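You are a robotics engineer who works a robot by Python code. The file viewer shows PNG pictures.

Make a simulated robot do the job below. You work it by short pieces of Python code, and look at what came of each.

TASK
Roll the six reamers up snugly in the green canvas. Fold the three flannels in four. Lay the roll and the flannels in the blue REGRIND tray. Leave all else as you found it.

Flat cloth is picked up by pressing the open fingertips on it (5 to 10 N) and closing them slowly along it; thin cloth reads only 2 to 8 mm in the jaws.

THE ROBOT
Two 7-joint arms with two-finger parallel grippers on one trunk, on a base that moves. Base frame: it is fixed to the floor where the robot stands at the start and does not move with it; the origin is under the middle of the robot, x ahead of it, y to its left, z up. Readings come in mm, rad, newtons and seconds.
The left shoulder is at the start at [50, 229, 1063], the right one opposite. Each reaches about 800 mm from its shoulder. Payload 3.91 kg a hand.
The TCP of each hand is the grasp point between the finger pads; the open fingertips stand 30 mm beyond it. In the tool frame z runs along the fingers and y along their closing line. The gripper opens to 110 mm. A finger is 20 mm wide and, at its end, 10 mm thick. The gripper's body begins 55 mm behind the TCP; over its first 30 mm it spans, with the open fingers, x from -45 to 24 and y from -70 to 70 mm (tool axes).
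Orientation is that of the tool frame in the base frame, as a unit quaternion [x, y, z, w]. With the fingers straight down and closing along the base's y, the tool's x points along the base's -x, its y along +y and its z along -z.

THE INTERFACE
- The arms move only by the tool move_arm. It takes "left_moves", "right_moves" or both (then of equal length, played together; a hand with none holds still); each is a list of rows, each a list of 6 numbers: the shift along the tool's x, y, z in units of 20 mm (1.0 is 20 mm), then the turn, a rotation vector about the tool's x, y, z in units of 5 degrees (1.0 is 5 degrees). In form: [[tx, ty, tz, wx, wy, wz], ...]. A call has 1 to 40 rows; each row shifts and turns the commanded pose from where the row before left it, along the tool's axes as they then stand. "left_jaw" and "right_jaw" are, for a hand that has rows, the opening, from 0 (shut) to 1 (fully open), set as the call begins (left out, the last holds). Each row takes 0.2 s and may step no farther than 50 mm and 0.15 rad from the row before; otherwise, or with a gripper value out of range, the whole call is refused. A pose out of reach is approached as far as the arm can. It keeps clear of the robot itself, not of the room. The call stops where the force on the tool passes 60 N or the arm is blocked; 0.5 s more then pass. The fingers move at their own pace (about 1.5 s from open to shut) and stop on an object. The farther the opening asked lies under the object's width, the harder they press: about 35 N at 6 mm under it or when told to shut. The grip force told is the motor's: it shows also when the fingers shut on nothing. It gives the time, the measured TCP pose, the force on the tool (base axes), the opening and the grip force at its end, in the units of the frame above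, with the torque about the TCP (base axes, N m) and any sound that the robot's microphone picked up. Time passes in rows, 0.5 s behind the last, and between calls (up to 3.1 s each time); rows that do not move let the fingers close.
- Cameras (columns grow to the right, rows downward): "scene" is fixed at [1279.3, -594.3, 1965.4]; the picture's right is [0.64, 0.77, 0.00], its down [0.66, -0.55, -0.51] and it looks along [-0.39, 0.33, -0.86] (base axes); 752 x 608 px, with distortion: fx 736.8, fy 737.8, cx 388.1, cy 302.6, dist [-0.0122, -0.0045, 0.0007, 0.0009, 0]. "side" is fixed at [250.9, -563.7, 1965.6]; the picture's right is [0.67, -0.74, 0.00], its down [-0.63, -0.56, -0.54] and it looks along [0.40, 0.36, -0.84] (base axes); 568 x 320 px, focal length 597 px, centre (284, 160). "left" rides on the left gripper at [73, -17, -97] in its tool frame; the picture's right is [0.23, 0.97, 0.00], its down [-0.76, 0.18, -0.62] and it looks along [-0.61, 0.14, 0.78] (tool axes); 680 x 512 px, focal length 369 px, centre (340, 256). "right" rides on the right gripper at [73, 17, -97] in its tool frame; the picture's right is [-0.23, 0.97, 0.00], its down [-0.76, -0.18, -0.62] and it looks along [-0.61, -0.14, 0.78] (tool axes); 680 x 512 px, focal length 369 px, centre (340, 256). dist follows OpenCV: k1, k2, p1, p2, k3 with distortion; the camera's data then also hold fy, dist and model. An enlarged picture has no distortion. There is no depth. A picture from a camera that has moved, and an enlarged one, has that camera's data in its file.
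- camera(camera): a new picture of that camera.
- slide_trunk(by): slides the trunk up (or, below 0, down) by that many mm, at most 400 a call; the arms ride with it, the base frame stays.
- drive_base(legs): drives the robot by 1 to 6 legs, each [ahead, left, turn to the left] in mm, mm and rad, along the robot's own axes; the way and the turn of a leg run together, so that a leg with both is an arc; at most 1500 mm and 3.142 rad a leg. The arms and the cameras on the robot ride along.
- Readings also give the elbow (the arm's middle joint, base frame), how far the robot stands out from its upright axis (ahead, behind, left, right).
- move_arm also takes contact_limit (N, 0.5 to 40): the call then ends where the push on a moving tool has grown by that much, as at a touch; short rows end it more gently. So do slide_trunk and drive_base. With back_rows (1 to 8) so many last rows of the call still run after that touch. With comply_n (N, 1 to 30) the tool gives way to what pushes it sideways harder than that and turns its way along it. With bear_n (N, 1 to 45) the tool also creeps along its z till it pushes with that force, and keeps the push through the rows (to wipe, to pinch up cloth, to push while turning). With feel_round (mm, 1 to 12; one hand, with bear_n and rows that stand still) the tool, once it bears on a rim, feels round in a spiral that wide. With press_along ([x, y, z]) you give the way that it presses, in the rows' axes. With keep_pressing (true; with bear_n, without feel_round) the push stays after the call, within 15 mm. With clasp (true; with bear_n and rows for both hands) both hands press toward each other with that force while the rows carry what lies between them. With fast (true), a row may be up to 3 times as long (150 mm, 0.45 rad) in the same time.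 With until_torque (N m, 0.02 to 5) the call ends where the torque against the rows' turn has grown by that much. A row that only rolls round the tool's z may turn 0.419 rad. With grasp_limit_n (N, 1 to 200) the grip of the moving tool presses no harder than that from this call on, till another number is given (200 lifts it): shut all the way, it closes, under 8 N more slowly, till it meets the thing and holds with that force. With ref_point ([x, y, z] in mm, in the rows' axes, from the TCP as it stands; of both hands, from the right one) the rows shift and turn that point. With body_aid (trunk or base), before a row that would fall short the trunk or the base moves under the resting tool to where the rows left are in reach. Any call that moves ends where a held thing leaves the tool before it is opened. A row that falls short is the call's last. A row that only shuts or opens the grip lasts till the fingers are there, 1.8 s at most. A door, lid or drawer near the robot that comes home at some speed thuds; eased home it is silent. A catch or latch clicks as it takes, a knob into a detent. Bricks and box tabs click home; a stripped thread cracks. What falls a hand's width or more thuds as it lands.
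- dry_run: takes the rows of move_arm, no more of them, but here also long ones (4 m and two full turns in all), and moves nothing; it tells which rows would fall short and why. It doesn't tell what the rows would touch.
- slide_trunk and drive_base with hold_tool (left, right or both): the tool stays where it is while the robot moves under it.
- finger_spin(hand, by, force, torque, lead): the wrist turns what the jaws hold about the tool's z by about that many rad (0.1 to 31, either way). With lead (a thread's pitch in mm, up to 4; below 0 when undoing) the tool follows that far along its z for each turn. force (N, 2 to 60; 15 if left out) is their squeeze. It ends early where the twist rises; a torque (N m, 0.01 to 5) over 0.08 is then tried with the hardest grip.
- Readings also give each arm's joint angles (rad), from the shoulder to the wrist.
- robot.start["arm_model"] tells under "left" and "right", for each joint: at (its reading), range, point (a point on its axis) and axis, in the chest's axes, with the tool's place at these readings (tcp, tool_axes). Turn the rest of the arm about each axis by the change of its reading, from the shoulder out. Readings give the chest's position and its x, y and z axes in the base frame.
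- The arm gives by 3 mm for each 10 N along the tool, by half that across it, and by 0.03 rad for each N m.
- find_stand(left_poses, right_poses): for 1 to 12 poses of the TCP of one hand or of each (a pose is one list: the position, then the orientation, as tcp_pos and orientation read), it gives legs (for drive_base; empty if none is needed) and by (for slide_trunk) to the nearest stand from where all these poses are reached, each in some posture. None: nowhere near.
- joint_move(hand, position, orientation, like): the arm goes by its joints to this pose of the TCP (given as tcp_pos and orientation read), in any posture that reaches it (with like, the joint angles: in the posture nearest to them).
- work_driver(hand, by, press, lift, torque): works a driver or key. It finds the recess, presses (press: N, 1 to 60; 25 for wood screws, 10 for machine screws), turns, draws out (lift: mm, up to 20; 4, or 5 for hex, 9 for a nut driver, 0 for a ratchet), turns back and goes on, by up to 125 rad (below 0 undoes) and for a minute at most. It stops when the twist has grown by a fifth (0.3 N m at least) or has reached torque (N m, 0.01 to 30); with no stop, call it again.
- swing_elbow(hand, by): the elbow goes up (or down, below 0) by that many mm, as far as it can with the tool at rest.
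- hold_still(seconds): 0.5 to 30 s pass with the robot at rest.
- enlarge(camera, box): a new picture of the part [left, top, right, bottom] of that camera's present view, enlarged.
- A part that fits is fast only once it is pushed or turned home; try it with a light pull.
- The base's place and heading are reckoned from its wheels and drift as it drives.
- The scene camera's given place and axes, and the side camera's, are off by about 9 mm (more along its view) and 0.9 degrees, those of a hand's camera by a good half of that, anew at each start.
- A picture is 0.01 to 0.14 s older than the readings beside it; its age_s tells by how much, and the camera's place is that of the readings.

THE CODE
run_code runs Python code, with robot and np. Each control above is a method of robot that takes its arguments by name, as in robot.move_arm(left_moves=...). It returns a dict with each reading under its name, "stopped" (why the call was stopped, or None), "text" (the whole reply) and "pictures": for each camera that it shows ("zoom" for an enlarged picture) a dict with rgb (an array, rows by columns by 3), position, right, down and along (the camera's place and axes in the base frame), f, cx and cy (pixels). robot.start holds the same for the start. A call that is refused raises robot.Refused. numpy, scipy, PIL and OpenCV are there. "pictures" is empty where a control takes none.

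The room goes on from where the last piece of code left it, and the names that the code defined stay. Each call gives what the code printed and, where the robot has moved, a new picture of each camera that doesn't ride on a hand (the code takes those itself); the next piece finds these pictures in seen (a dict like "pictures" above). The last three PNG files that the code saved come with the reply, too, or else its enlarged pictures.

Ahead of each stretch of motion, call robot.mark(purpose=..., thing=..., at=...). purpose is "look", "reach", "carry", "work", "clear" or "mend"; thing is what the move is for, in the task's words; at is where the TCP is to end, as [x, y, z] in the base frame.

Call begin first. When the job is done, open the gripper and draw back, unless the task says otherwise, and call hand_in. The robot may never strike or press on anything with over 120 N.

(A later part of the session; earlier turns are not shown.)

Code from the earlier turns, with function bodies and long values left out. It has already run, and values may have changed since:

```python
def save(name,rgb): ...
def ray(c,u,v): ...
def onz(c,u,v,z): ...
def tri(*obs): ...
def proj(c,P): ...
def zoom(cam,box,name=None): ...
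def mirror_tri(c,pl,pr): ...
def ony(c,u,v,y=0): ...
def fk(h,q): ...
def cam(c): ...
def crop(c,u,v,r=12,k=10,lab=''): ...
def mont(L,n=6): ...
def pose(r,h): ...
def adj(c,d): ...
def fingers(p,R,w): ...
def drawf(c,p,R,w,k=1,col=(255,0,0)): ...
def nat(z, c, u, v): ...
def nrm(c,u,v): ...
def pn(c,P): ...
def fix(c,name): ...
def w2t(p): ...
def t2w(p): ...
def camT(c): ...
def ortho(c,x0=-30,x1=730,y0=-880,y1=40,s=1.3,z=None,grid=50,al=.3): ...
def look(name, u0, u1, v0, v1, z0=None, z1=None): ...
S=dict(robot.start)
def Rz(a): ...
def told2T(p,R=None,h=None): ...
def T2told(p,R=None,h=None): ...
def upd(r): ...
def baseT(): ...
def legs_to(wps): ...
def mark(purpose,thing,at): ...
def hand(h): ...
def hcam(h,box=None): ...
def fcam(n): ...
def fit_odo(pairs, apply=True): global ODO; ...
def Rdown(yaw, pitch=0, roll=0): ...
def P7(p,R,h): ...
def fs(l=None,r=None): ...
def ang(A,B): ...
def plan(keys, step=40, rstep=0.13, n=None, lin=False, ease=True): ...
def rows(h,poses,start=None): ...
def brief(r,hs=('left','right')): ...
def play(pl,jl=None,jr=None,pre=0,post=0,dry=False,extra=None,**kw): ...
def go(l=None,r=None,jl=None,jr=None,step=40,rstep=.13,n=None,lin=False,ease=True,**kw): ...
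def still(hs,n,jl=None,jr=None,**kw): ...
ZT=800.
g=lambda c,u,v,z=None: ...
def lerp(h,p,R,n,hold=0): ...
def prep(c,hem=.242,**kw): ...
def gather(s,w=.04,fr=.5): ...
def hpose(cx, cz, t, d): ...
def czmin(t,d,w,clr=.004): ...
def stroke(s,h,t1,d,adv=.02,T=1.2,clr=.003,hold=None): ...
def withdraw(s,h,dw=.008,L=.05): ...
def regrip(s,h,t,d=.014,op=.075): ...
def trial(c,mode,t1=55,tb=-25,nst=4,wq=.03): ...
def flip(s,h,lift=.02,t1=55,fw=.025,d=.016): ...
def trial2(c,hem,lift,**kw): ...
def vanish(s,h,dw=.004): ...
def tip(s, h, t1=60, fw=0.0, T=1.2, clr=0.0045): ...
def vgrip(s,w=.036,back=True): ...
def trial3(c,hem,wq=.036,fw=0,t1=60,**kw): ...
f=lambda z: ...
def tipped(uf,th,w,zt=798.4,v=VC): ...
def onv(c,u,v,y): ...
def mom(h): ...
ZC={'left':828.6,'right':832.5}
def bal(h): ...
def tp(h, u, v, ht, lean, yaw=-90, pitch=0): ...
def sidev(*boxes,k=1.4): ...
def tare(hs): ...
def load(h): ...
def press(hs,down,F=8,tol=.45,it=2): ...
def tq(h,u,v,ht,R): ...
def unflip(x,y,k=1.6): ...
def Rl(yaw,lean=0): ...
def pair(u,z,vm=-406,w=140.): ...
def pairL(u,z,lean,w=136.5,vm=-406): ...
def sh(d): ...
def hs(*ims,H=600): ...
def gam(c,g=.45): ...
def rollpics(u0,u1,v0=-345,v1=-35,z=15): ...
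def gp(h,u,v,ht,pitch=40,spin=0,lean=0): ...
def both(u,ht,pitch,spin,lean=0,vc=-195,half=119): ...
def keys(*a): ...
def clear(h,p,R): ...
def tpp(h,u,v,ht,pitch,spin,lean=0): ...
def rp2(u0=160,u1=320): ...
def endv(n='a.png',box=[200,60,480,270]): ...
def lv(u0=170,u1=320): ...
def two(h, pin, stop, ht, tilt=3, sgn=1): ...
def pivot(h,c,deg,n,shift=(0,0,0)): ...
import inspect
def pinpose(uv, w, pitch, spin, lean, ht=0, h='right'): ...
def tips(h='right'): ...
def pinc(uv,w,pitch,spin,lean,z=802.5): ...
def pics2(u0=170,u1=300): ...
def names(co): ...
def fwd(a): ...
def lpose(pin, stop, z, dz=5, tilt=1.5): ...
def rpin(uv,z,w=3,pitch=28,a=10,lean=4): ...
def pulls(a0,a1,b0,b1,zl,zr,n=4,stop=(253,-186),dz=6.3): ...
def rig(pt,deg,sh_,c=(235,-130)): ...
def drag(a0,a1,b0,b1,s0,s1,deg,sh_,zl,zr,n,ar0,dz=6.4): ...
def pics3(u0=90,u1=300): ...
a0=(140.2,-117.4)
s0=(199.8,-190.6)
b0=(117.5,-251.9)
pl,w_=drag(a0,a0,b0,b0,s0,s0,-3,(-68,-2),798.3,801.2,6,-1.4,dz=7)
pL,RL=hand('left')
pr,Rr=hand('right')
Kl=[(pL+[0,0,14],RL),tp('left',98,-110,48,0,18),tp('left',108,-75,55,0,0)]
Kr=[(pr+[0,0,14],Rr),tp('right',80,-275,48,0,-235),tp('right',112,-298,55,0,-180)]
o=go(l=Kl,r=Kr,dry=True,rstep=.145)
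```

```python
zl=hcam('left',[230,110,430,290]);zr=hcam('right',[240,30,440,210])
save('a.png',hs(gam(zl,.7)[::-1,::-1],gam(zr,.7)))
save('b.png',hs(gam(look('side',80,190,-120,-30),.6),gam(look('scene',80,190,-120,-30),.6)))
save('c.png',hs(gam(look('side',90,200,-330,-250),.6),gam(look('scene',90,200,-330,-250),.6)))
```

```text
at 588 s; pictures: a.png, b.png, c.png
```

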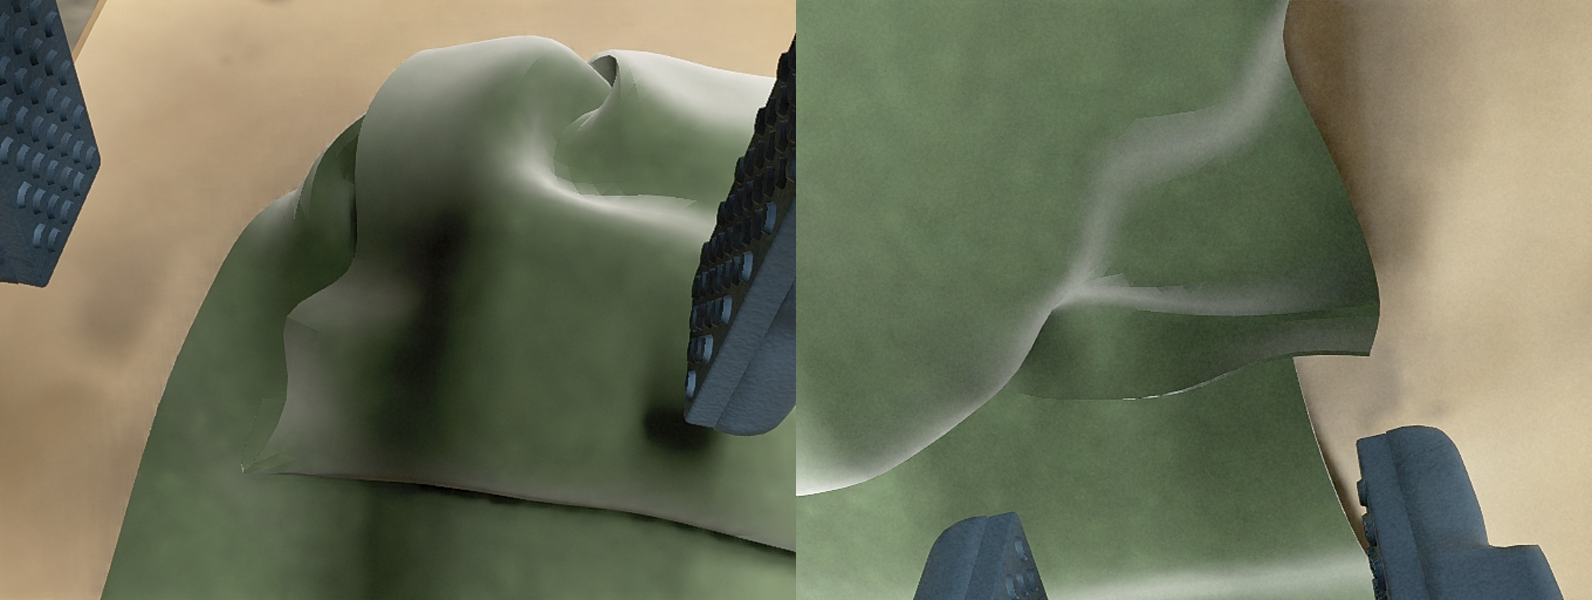

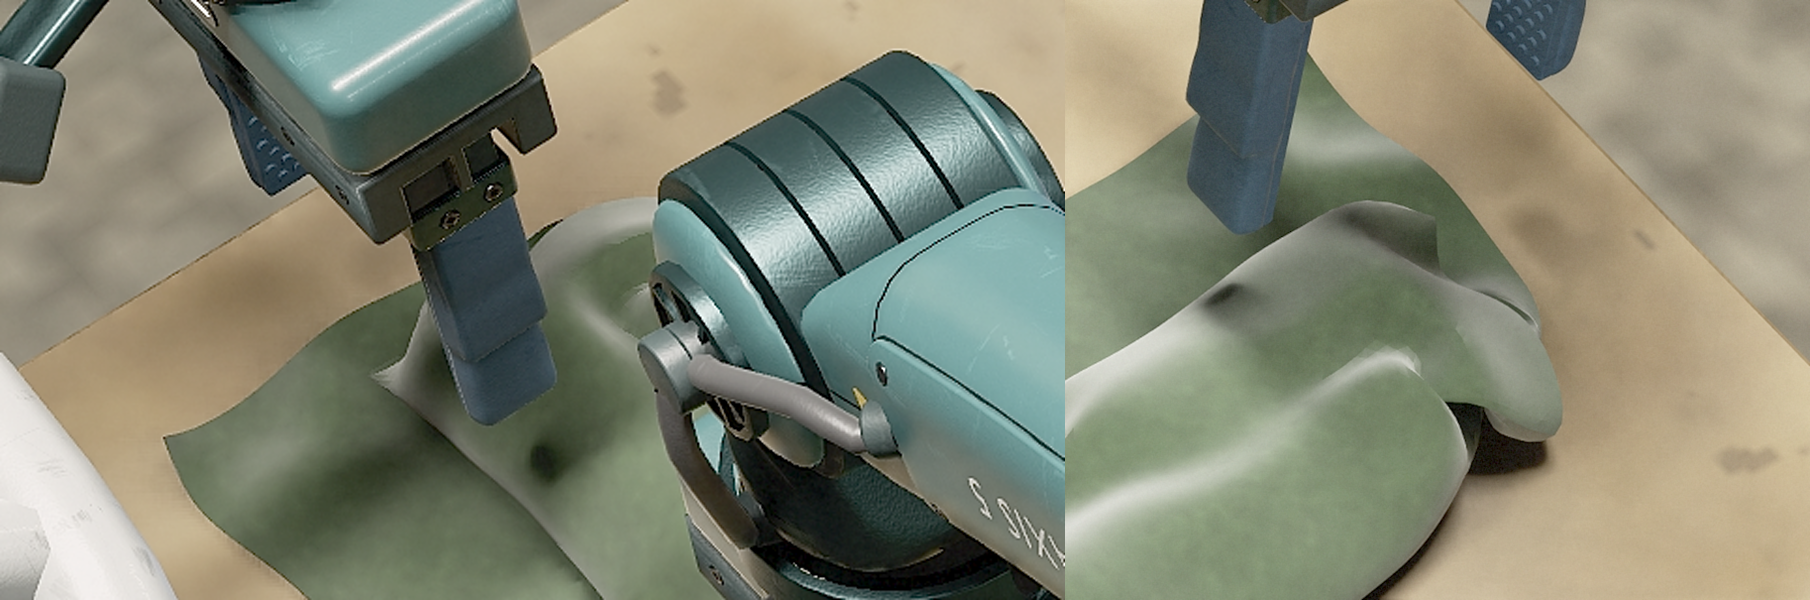

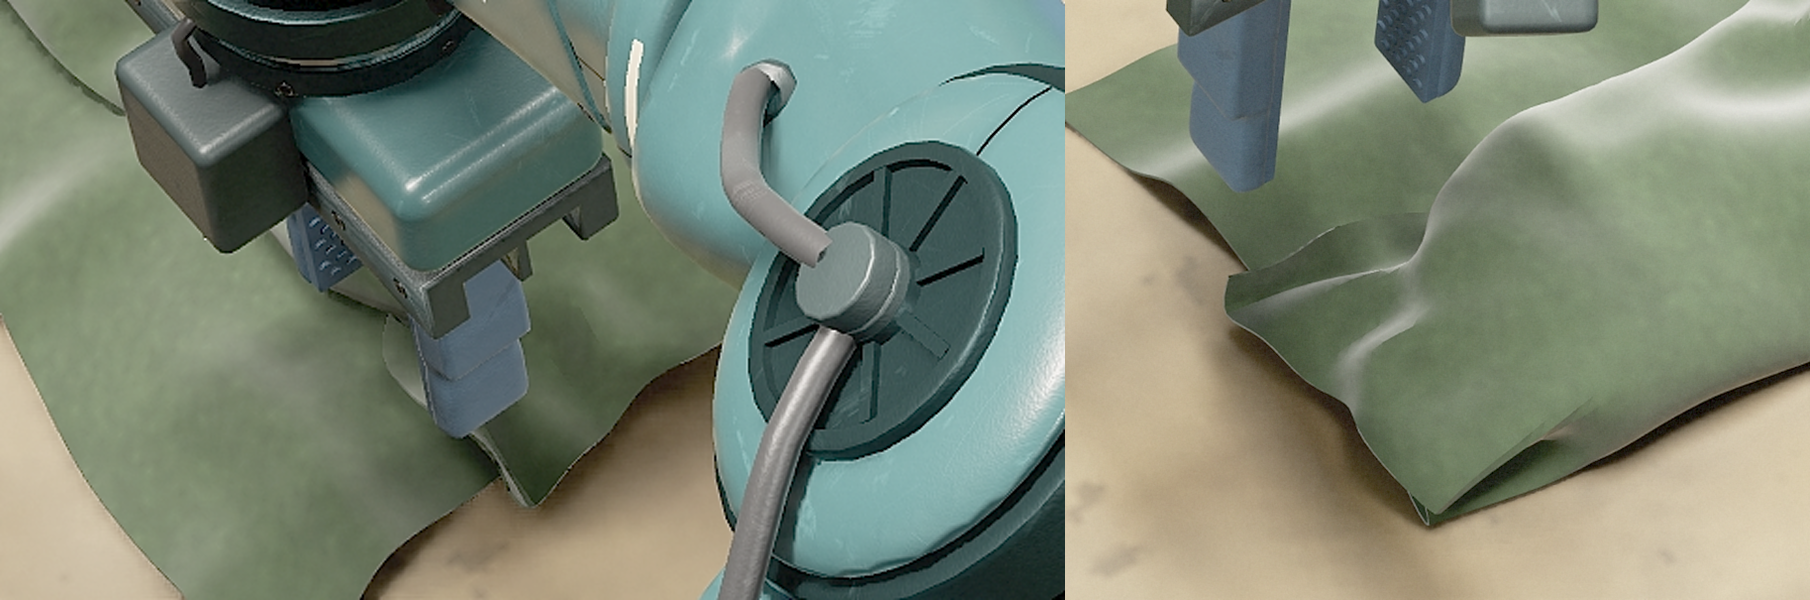

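```python
sr=look('scene',90,200,-330,-250);dr=look('side',90,200,-330,-250);sl=look('scene',80,190,-120,-30);dl=look('side',80,190,-120,-30)
def sc(c,x,y,x0=0,H=600):
    k=c['rgb'].shape[0]/H;return (c,(x-x0)*k,y*k)
print('R corner',tri(sc(zr,1369,354,796),sc(sr,1229,276,1065),sc(dr,527,506)))
print('R edge mid',tri(sc(zr,1135,399,796),sc(sr,1338,226,1065)))
print('R crease',tri(sc(zr,1058,303,796),sc(sr,1415,262,1065)))
H_,W_=zl['rgb'].shape[:2];k=H_/600
fl=lambda x,y:(zl,W_-1-x*k,H_-1-y*k)
print('L tip',tri(fl(243,468),sc(dl,372,376)))
print('L side',tri(fl(287,317),sc(sl,1436,216,1065)))
cl=hcam('left');cr=hcam('right')
save('a.png',hs(gam({'rgb':ortho(cl,70,170,-130,-30,7,ZT+2,10,.1)},.7),gam({'rgb':ortho(cr,70,170,-340,-240,7,ZT+6,10,.1)},.7),H=700))
```

```text
R corner (array([ 111.7, -322.9,  812.7]), [2.3, 1.3, 3.5])
R edge mid (array([ 105.1, -286.6,  799.7]), [0.9, 0.9])
R crease (array([ 123.6, -279.5,  802.7]), [0.1, 0.1])
L tip (array([ 97.2, -57.4, 804.8]), [0.6, 0.6])
L side (array([114.5, -59.3, 819.4]), [0.7, 0.7])
at 588 s; pictures: a.png
```

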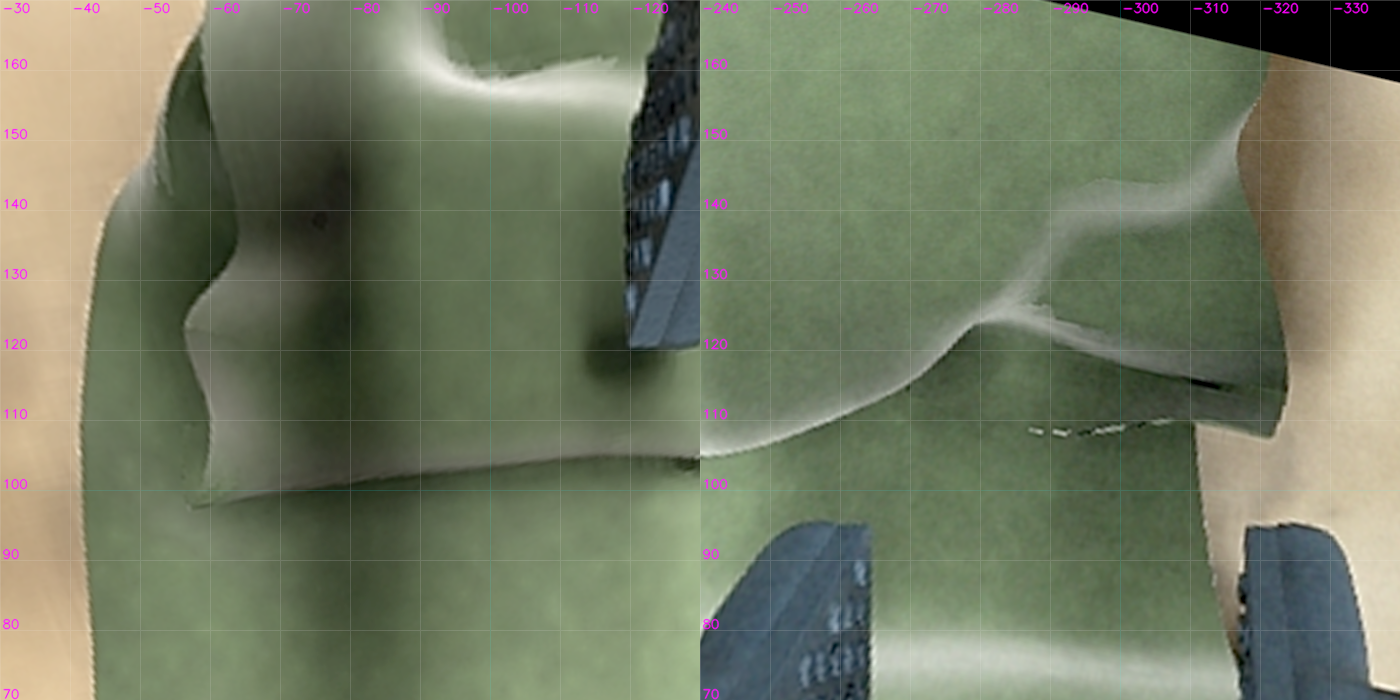

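```python
tare(['left','right'])
Kl=[tp('left',113,-77,25,0,0),tp('left',113,-77,2.5,0,0)]
Kr=[tp('right',119,-285,25,0,-180),tp('right',119,-285,0.5,0,-180)]
mark('reach','green canvas: corners of the flap',Kl[-1][0])
go(l=Kl,r=Kr,step=16,jl=48,jr=28,post=1);print(load('left'),load('right'))
save('a.png',hs(gam(hcam('left',[180,80,500,320]),.6)[::-1,::-1],gam(hcam('right',[180,80,500,320]),.6)))
```

```text
left [112.3 -77.6 831.2] z [-0.0, 0.01, -1.0] F [0.5 0.2 0.7] w 48.3 g 0.2
right [ 119.5 -284.6  833.4] z [0.0, 0.0, -1.0] F [-0.7 -0.3  3.2] w 27.9 g 0.0
t 589.4 ["left joints allow a turn about the tool's z of: [3.665, -2.094]", "right joints allow a turn about the tool's z of: [1.571, -4.538]", 'stops so far: 1']
(np.float64(0.06401539133348173), np.float64(0.10360989632812323)) (np.float64(0.03102258434264044), np.float64(2.6051304478297355))
at 590 s; pictures: scene, side, a.png
```

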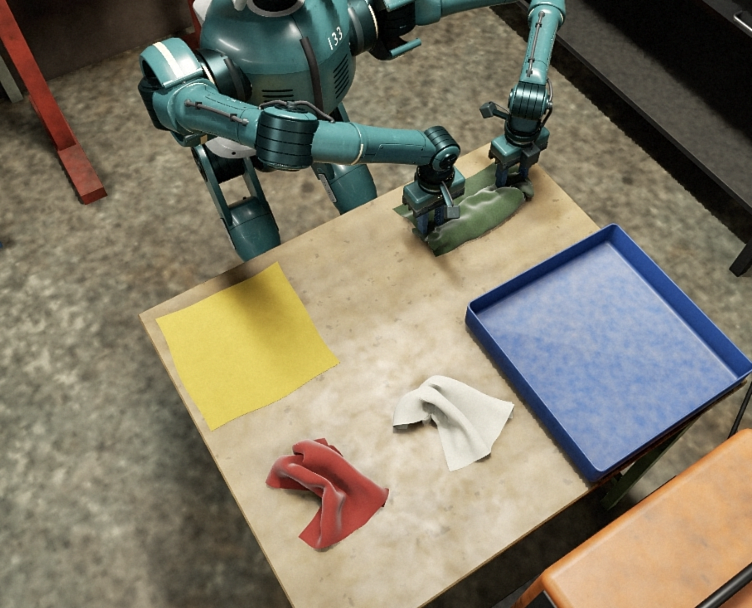

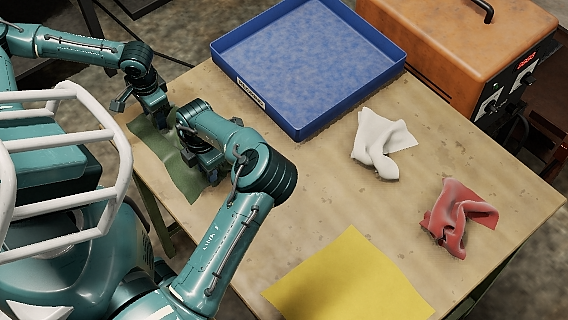

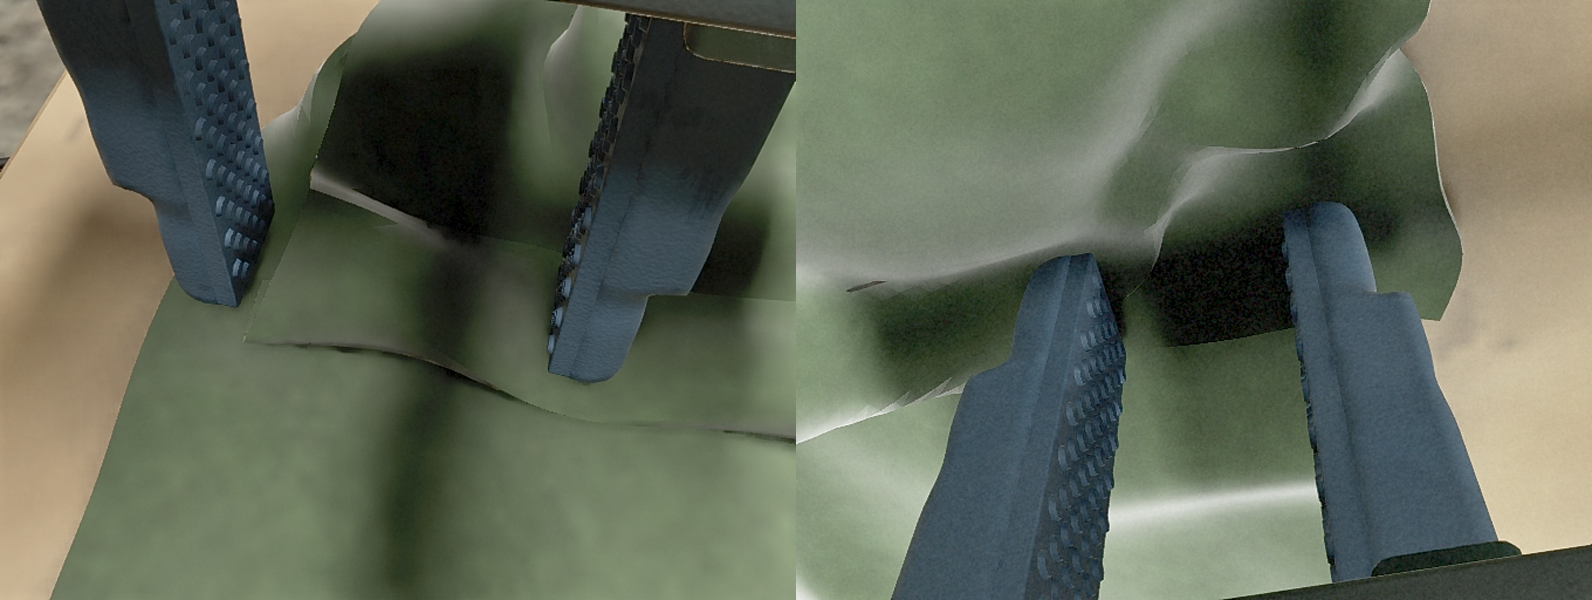

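```python
pL,RL=hand('left');pr,Rr=hand('right')
play({'left':[(pL+[0,-8,0],RL),(pL+[0,-8,-1],RL)],'right':[(pr,Rr)]*2},jl=32)
r=upd(robot.move_arm(left_moves=[[0,0,.1,0,0,0]]*2+[[0]*6]*3,right_moves=[[0,0,.05,0,0,0]]+[[0]*6]*4,bear_n=7));brief(r,['left','right'])
for h in('left','right'):
    M_,N_=load(h);print(h,round(M_,3),round(N_,1),round(M_/N_/((S[h+'_gripper_width']+10)/2e3),2))
save('a.png',hs(gam(hcam('left',[180,80,500,320]),.6)[::-1,::-1],gam(hcam('right',[180,80,500,320]),.6)))
```

```text
left [112.6 -85.3 830.1] z [-0.0, 0.01, -1.0] F [0.8 0.4 1.2] w 32.4 g 0.1
right [ 119.6 -284.8  833.3] z [0.0, 0.0, -1.0] F [-0.5 -0.1  3. ] w 27.9 g 0.1
t 593.8 ["left joints allow a turn about the tool's z of: [3.84, -2.094]", "right joints allow a turn about the tool's z of: [1.571, -4.538]", 'stops so far: 1']
left [112.8 -85.3 829.3] z [-0.0, 0.0, -1.0] F [-0.5  1.7  7.6] w 32.1 g 0.0
right [ 119.5 -284.8  833. ] z [0.01, 0.0, -1.0] F [ 0.1 -0.8  7.1] w 27.9 g 0.0
t 595.1 ["left joints allow a turn about the tool's z of: [3.84, -2.094]", "right joints allow a turn about the tool's z of: [1.571, -4.538]", 'stops so far: 1']
left 0.235 7.0 1.6
right 0.072 6.5 0.58
at 596 s; pictures: scene, side, a.png
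```

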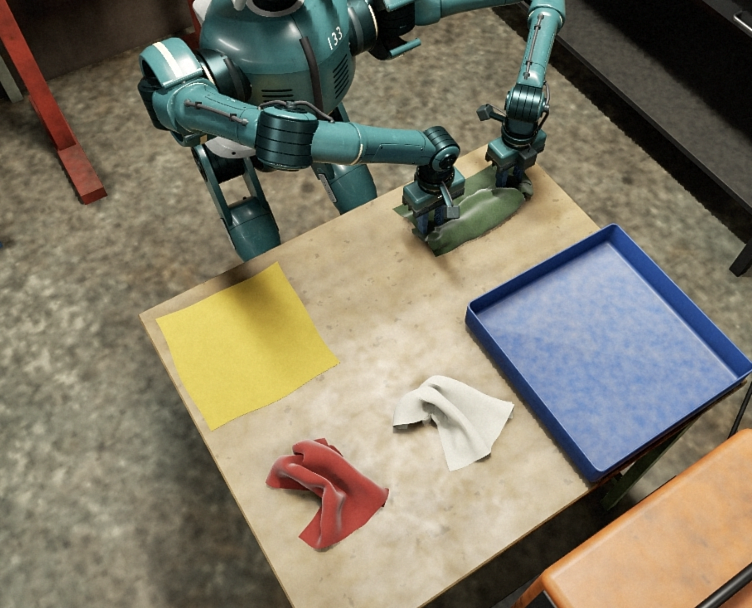

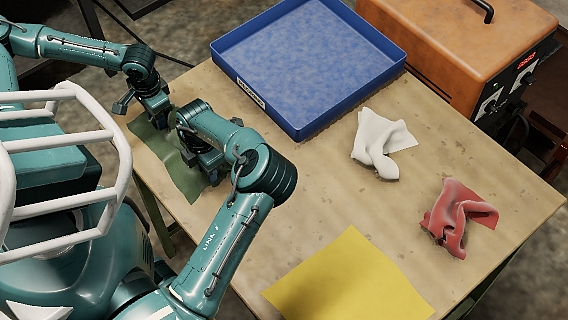

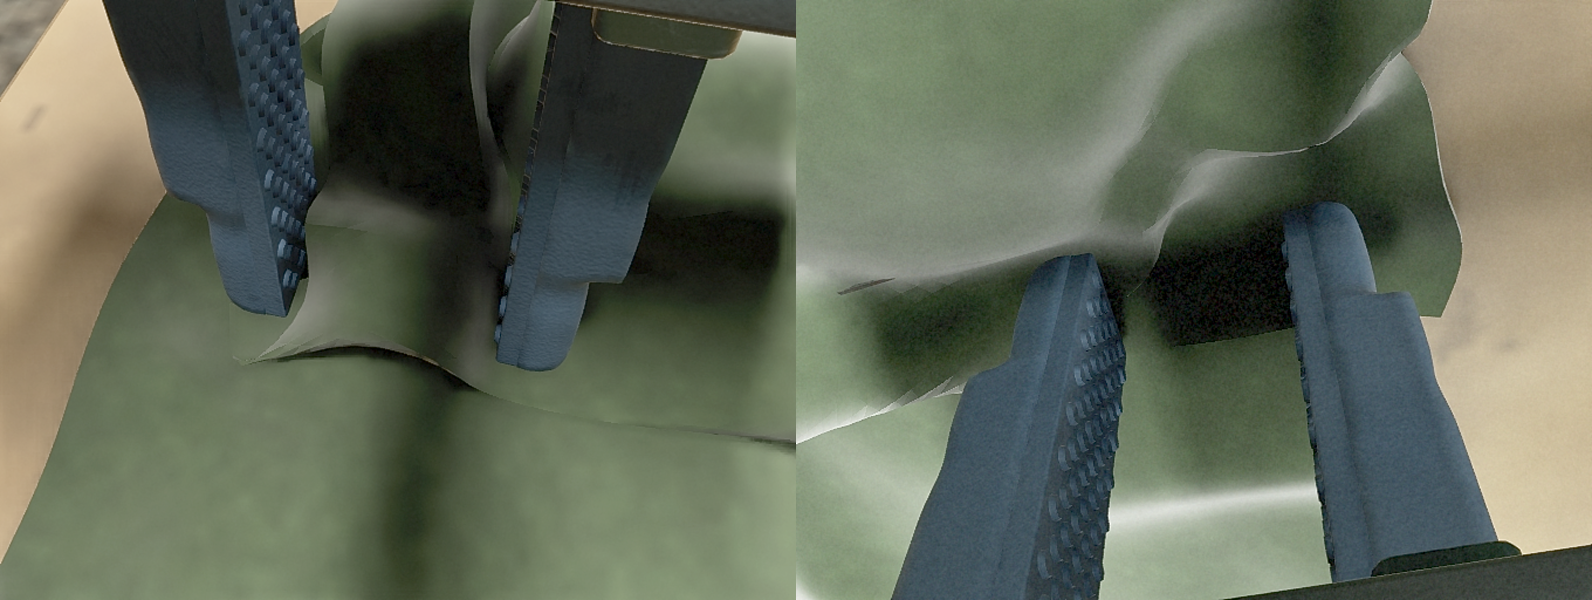

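```python
mark('work','green canvas: pinch the flap',hand('left')[0])
r=upd(robot.move_arm(left_moves=sh(-13),right_moves=sh(-9),left_jaw=0,right_jaw=0,bear_n=7));brief(r,['left','right'])
pL,RL=hand('left');pr,Rr=hand('right')
if S['left_gripper_width']>.7 and S['right_gripper_width']>.7:
    mark('work','green canvas: lift the flap',pL+[5,0,40])
    go(l=[(pL+[4,3,38],RL)],r=[(pr+[4,-3,38],Rr)],step=15)
save('a.png',hs(gam(hcam('left'),.6)[::-1,::-1],gam(hcam('right'),.6)))
save('b.png',hs(gam(look('scene',30,220,-340,-30),.6),gam(look('side',30,220,-340,-30),.6)))
```

```text
left [112.7 -97.9 829.5] z [0.0, 0.01, -1.0] F [0.7 2.1 6.7] w 3.0 g 34.8
right [ 119.4 -276.5  833.2] z [0.0, 0.0, -1.0] F [ 0.  -1.3  6.1] w 1.2 g 34.8
t 597.8 ["left joints allow a turn about the tool's z of: [3.84, -2.094]", "right joints allow a turn about the tool's z of: [1.571, -4.538]", 'stops so far: 1']
left [116.9 -94.6 864. ] z [-0.0, 0.0, -1.0] F [0.6 0.1 0.4] w 3.0 g 34.9
right [ 122.8 -278.9  868.4] z [0.0, 0.0, -1.0] F [-0.   0.1  0.3] w 1.2 g 35.4
t 599.0 ["left joints allow a turn about the tool's z of: [3.84, -2.094]", "right joints allow a turn about the tool's z of: [1.571, -4.538]", 'stops so far: 1']
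at 599 s; pictures: scene, side, a.png, b.png
```

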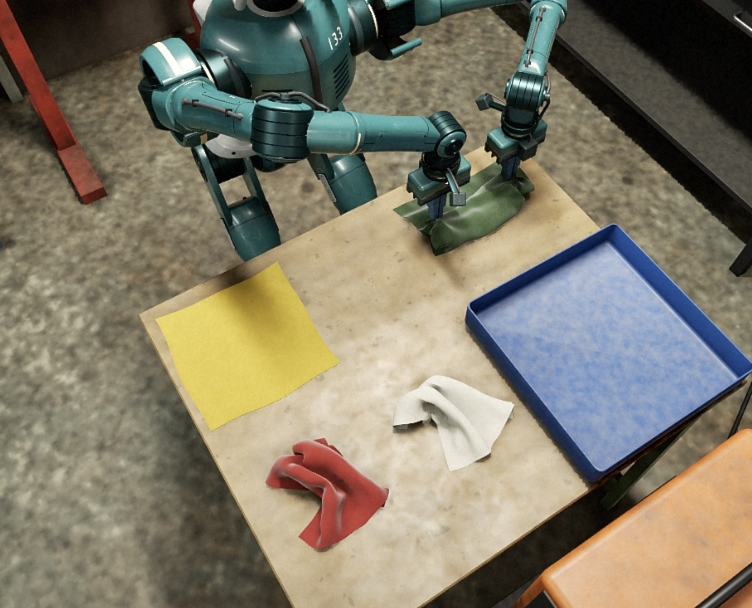

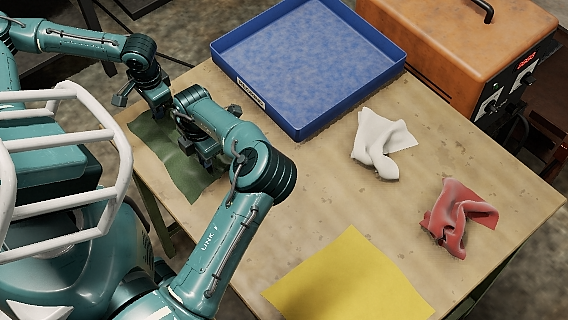

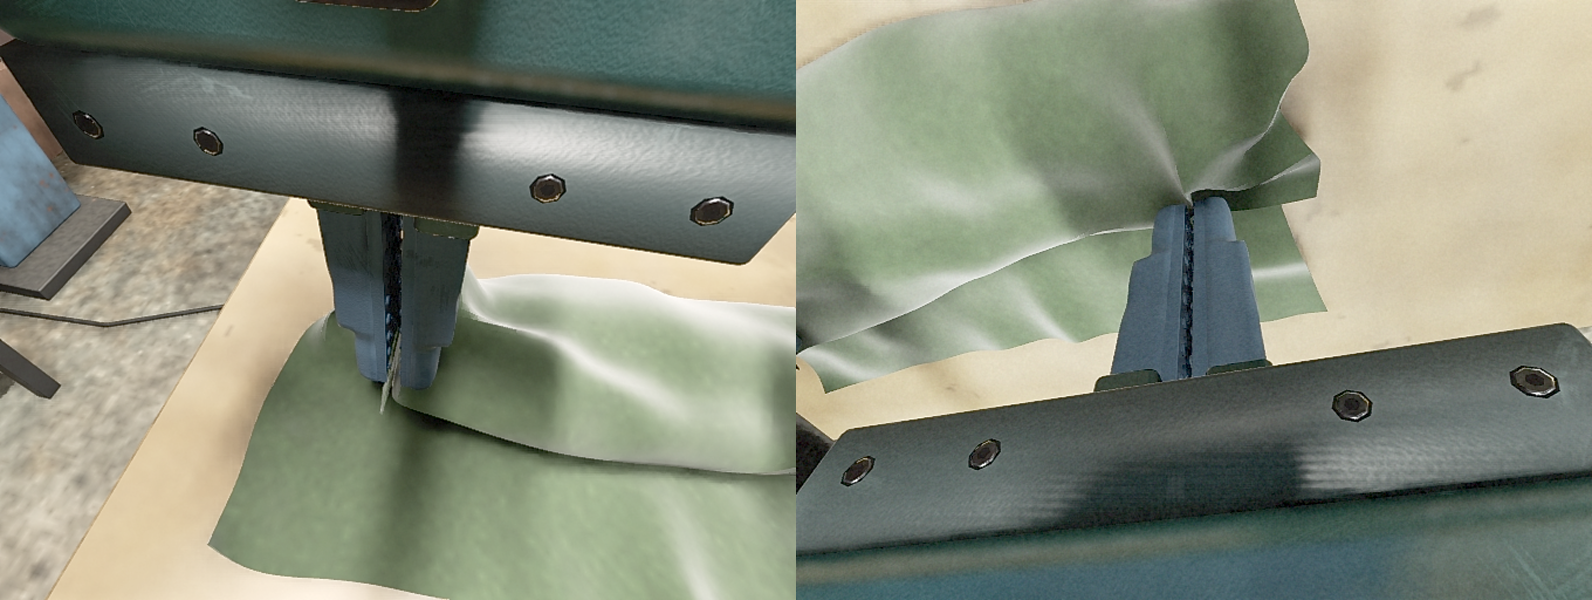

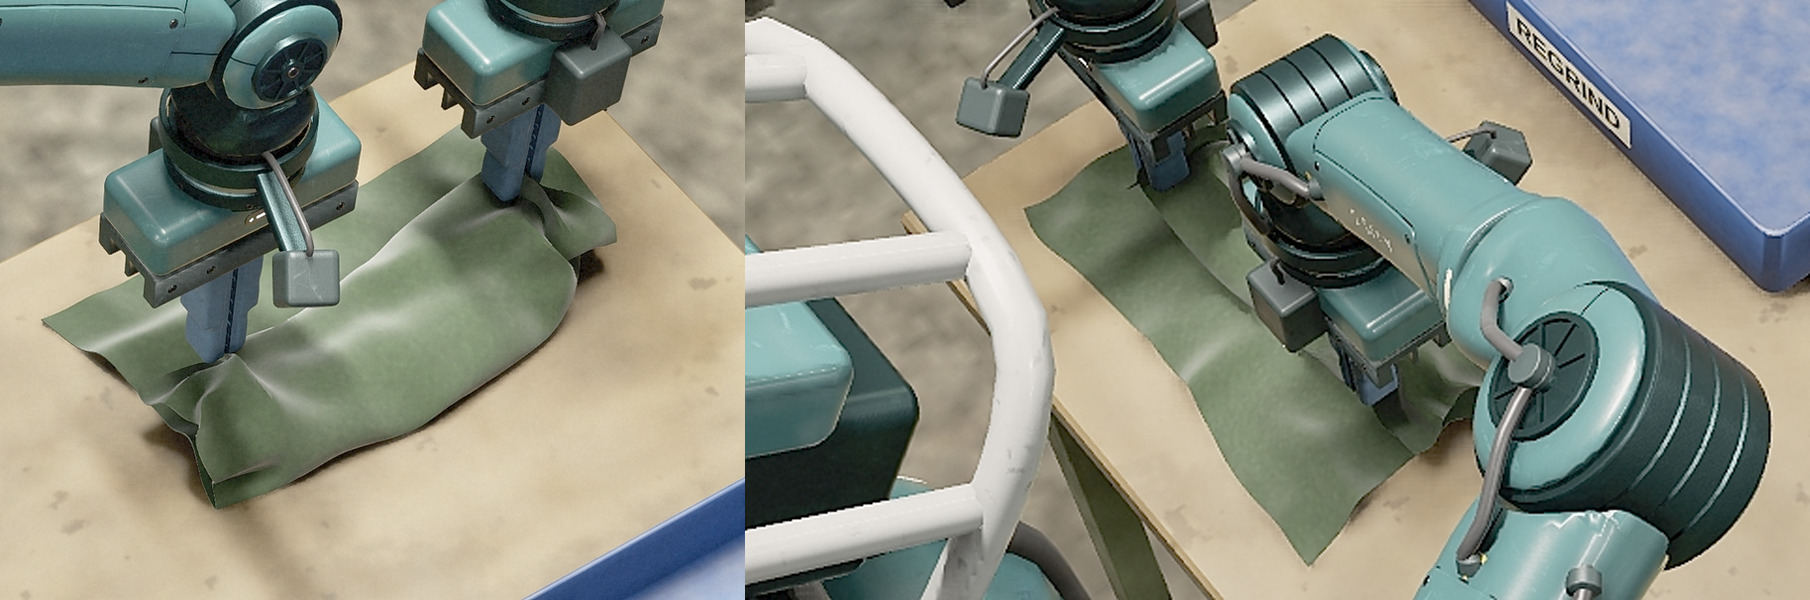

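```python
Kl=[tp('left',135,-82,65,0,0),tp('left',185,-72,98,0,0)]
Kr=[tp('right',138,-288,68,0,-180),tp('right',188,-292,108,0,-180)]
mark('work','green canvas: open the flap',Kl[-1][0])
go(l=Kl,r=Kr,step=20)
save('a.png',hs(gam(hcam('left'),.6)[::-1,::-1],gam(hcam('right'),.6)))
save('b.png',hs(gam(look('scene',30,260,-340,-30,ZT,ZT+100),.6),gam(look('side',30,260,-340,-30,ZT,ZT+100),.6)))
```

```text
left [185.8 -78.5 928. ] z [-0.0, -0.02, -1.0] F [  1.3 -15.9   0.7] w 3.0 g 34.9
right [ 186.1 -286.4  941.2] z [-0.01, 0.02, -1.0] F [-1.2 16.  -0.9] w 1.2 g 34.9
t 600.6 ["left joints allow a turn about the tool's z of: [3.665, -2.269]", "right joints allow a turn about the tool's z of: [1.92, -4.363]", 'stops so far: 1']
at 603 s; pictures: scene, side, a.png, b.png
```

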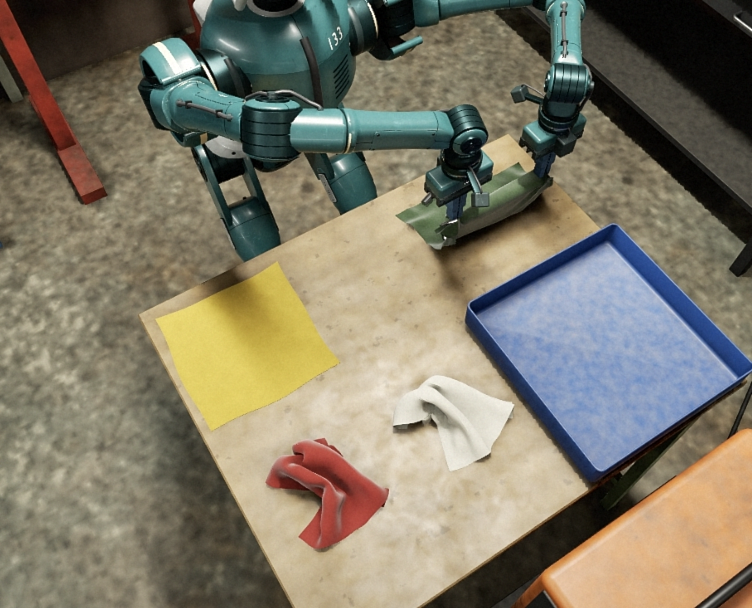

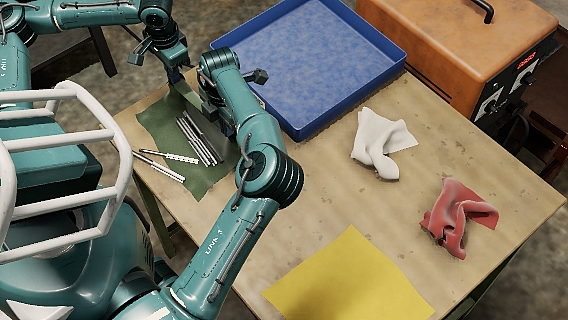

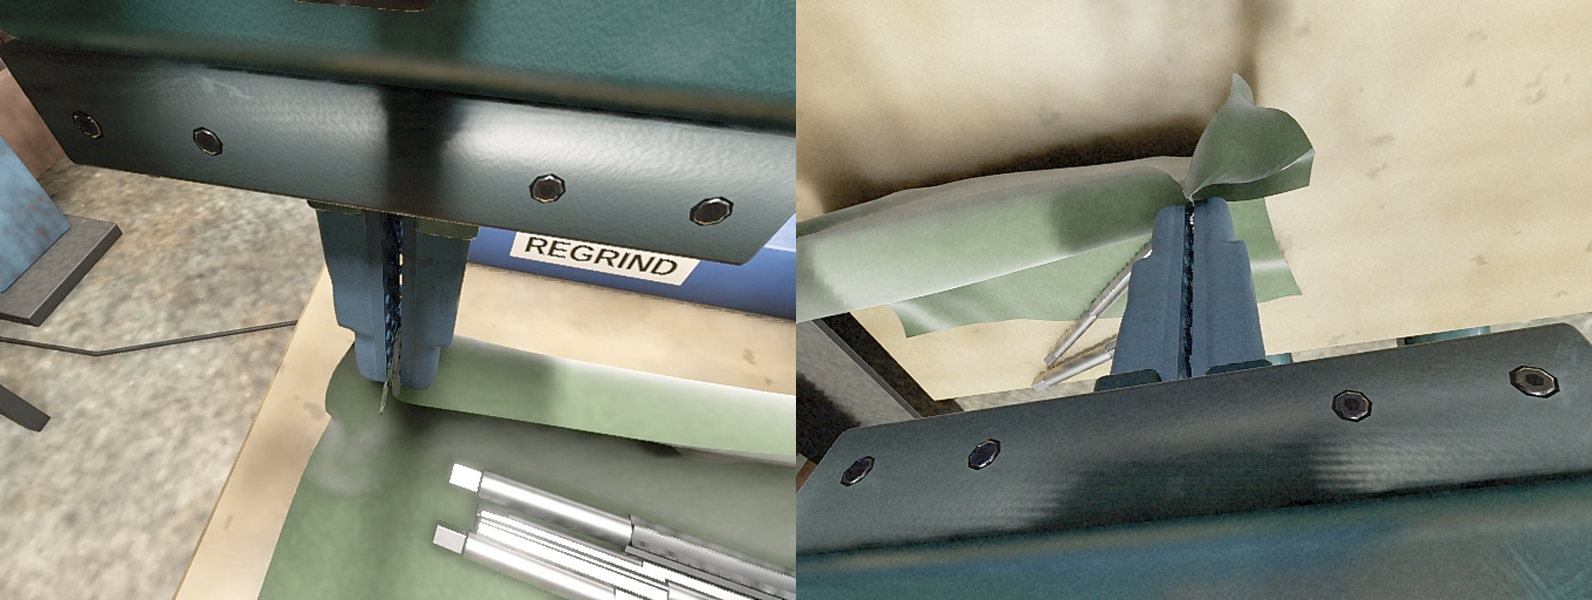

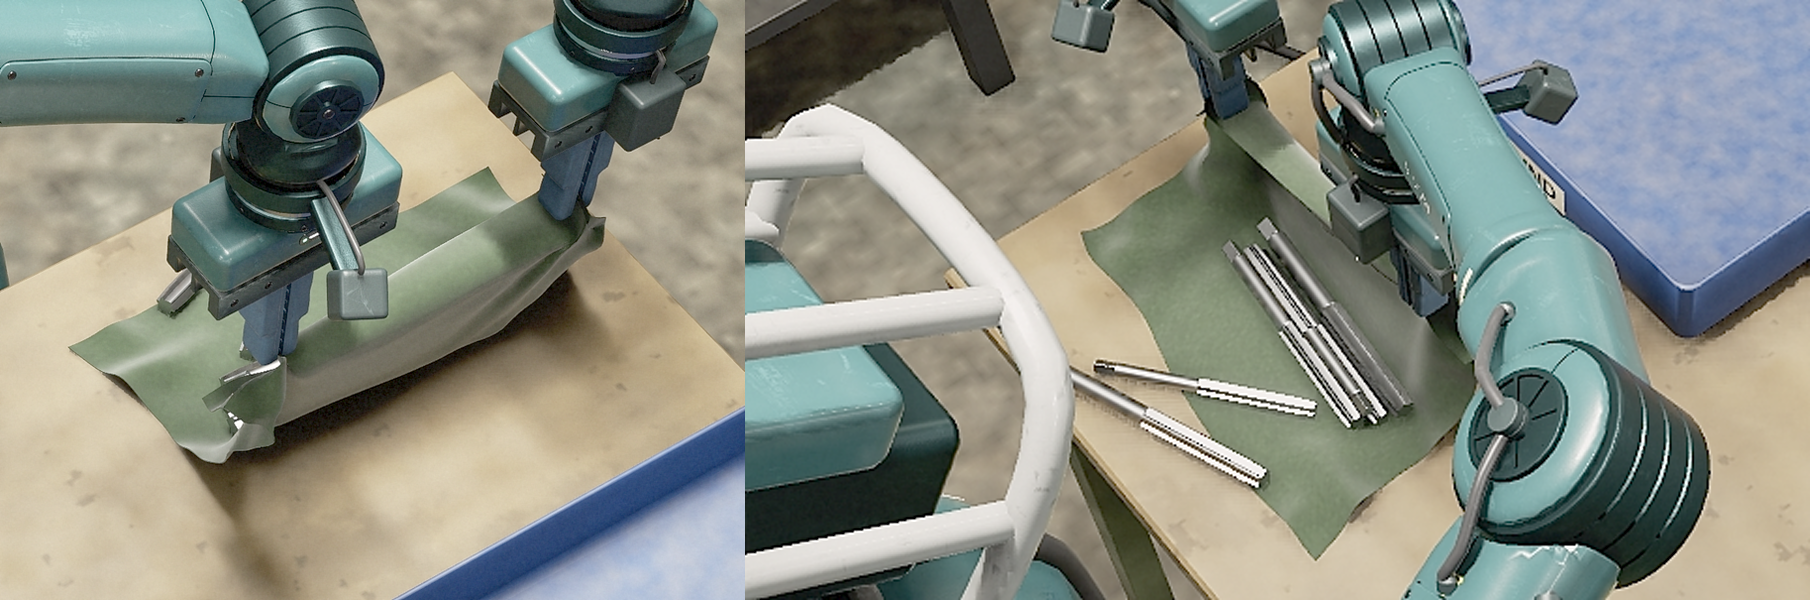

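```python
c2=look('side',-40,220,-340,-60)
save('a.png',gam({'rgb':ortho(c2,-50,230,-340,-30,3.6,ZT+7,10,.12)},.7))
save('b.png',gam(hcam('right',[130,180,400,380]),.7))
save('c.png',gam(look('side',-30,130,-290,-120),.7))
```

```text
at 608 s; pictures: a.png, b.png, c.png
```

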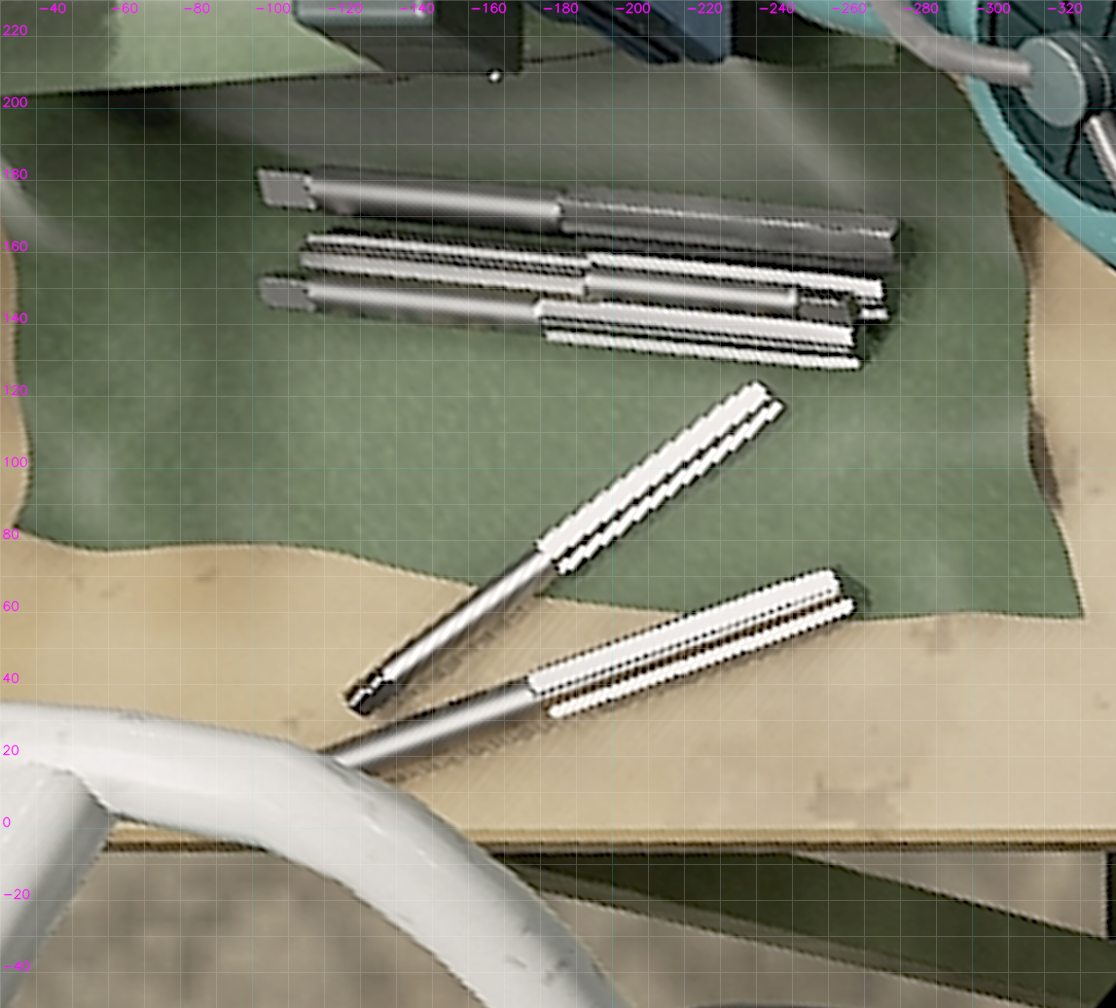

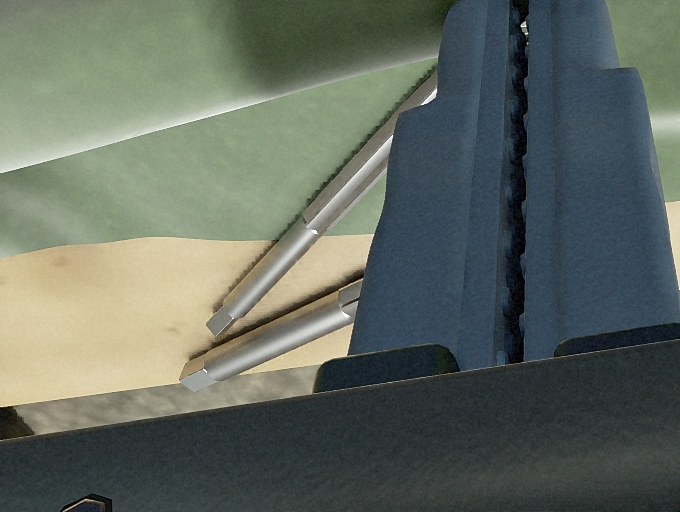

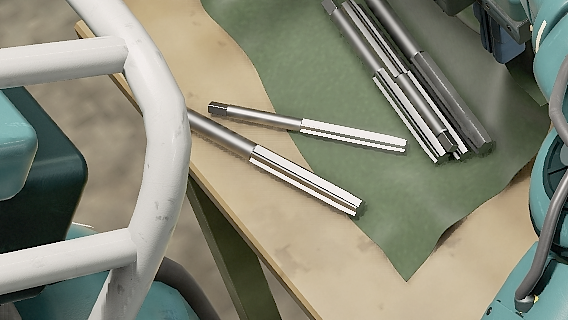

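```python
pL,RL=hand('left');pr,Rr=hand('right')
# the commanded poses lie 6 mm outside the measured ones
def tl(u,v,ht,lean): 
    R=Rl(0,lean);return (np.array([u,v,ZC['left']-30+ht])-R@[0,0,30],R)
Kl=[tl(190,-87,99,0),tl(228,-87,90,10),tl(258,-87,66,22),tl(274,-87,40,32)]
Kr=[tp('right',190,-277,108,0,-180),tp('right',232,-277,98,0,-180),tp('right',265,-277,70,0,-180),tp('right',283,-277,40,0,-180)]
o=go(l=Kl,r=Kr,step=18,dry=True)
if 'every row' in o['text']:
    mark('work','green canvas: lay the flap open',Kl[-1][0])
    go(l=Kl,r=Kr,step=18)
    save('a.png',hs(gam(hcam('left'),.6)[::-1,::-1],gam(hcam('right'),.6)))
    save('b.png',hs(gam(look('scene',30,320,-340,-30,ZT,ZT+60),.6),gam(look('side',0,320,-340,-30,ZT,ZT+60),.6)))
```

```text
9 rows: every row is in reach
left [289.8 -80.7 863.6] z [-0.53, 0.01, -0.85] F [ 0.1 -4.8  0.5] w 3.0 g 34.9
right [ 283.2 -282.8  872.7] z [-0.0, -0.02, -1.0] F [-2.6  5.3  0. ] w 1.2 g 35.4
t 613.5 ["left joints allow a turn about the tool's z of: [3.142, -2.793]", "right joints allow a turn about the tool's z of: [2.094, -3.84]", 'stops so far: 1']
at 615 s; pictures: scene, side, a.png, b.png
```

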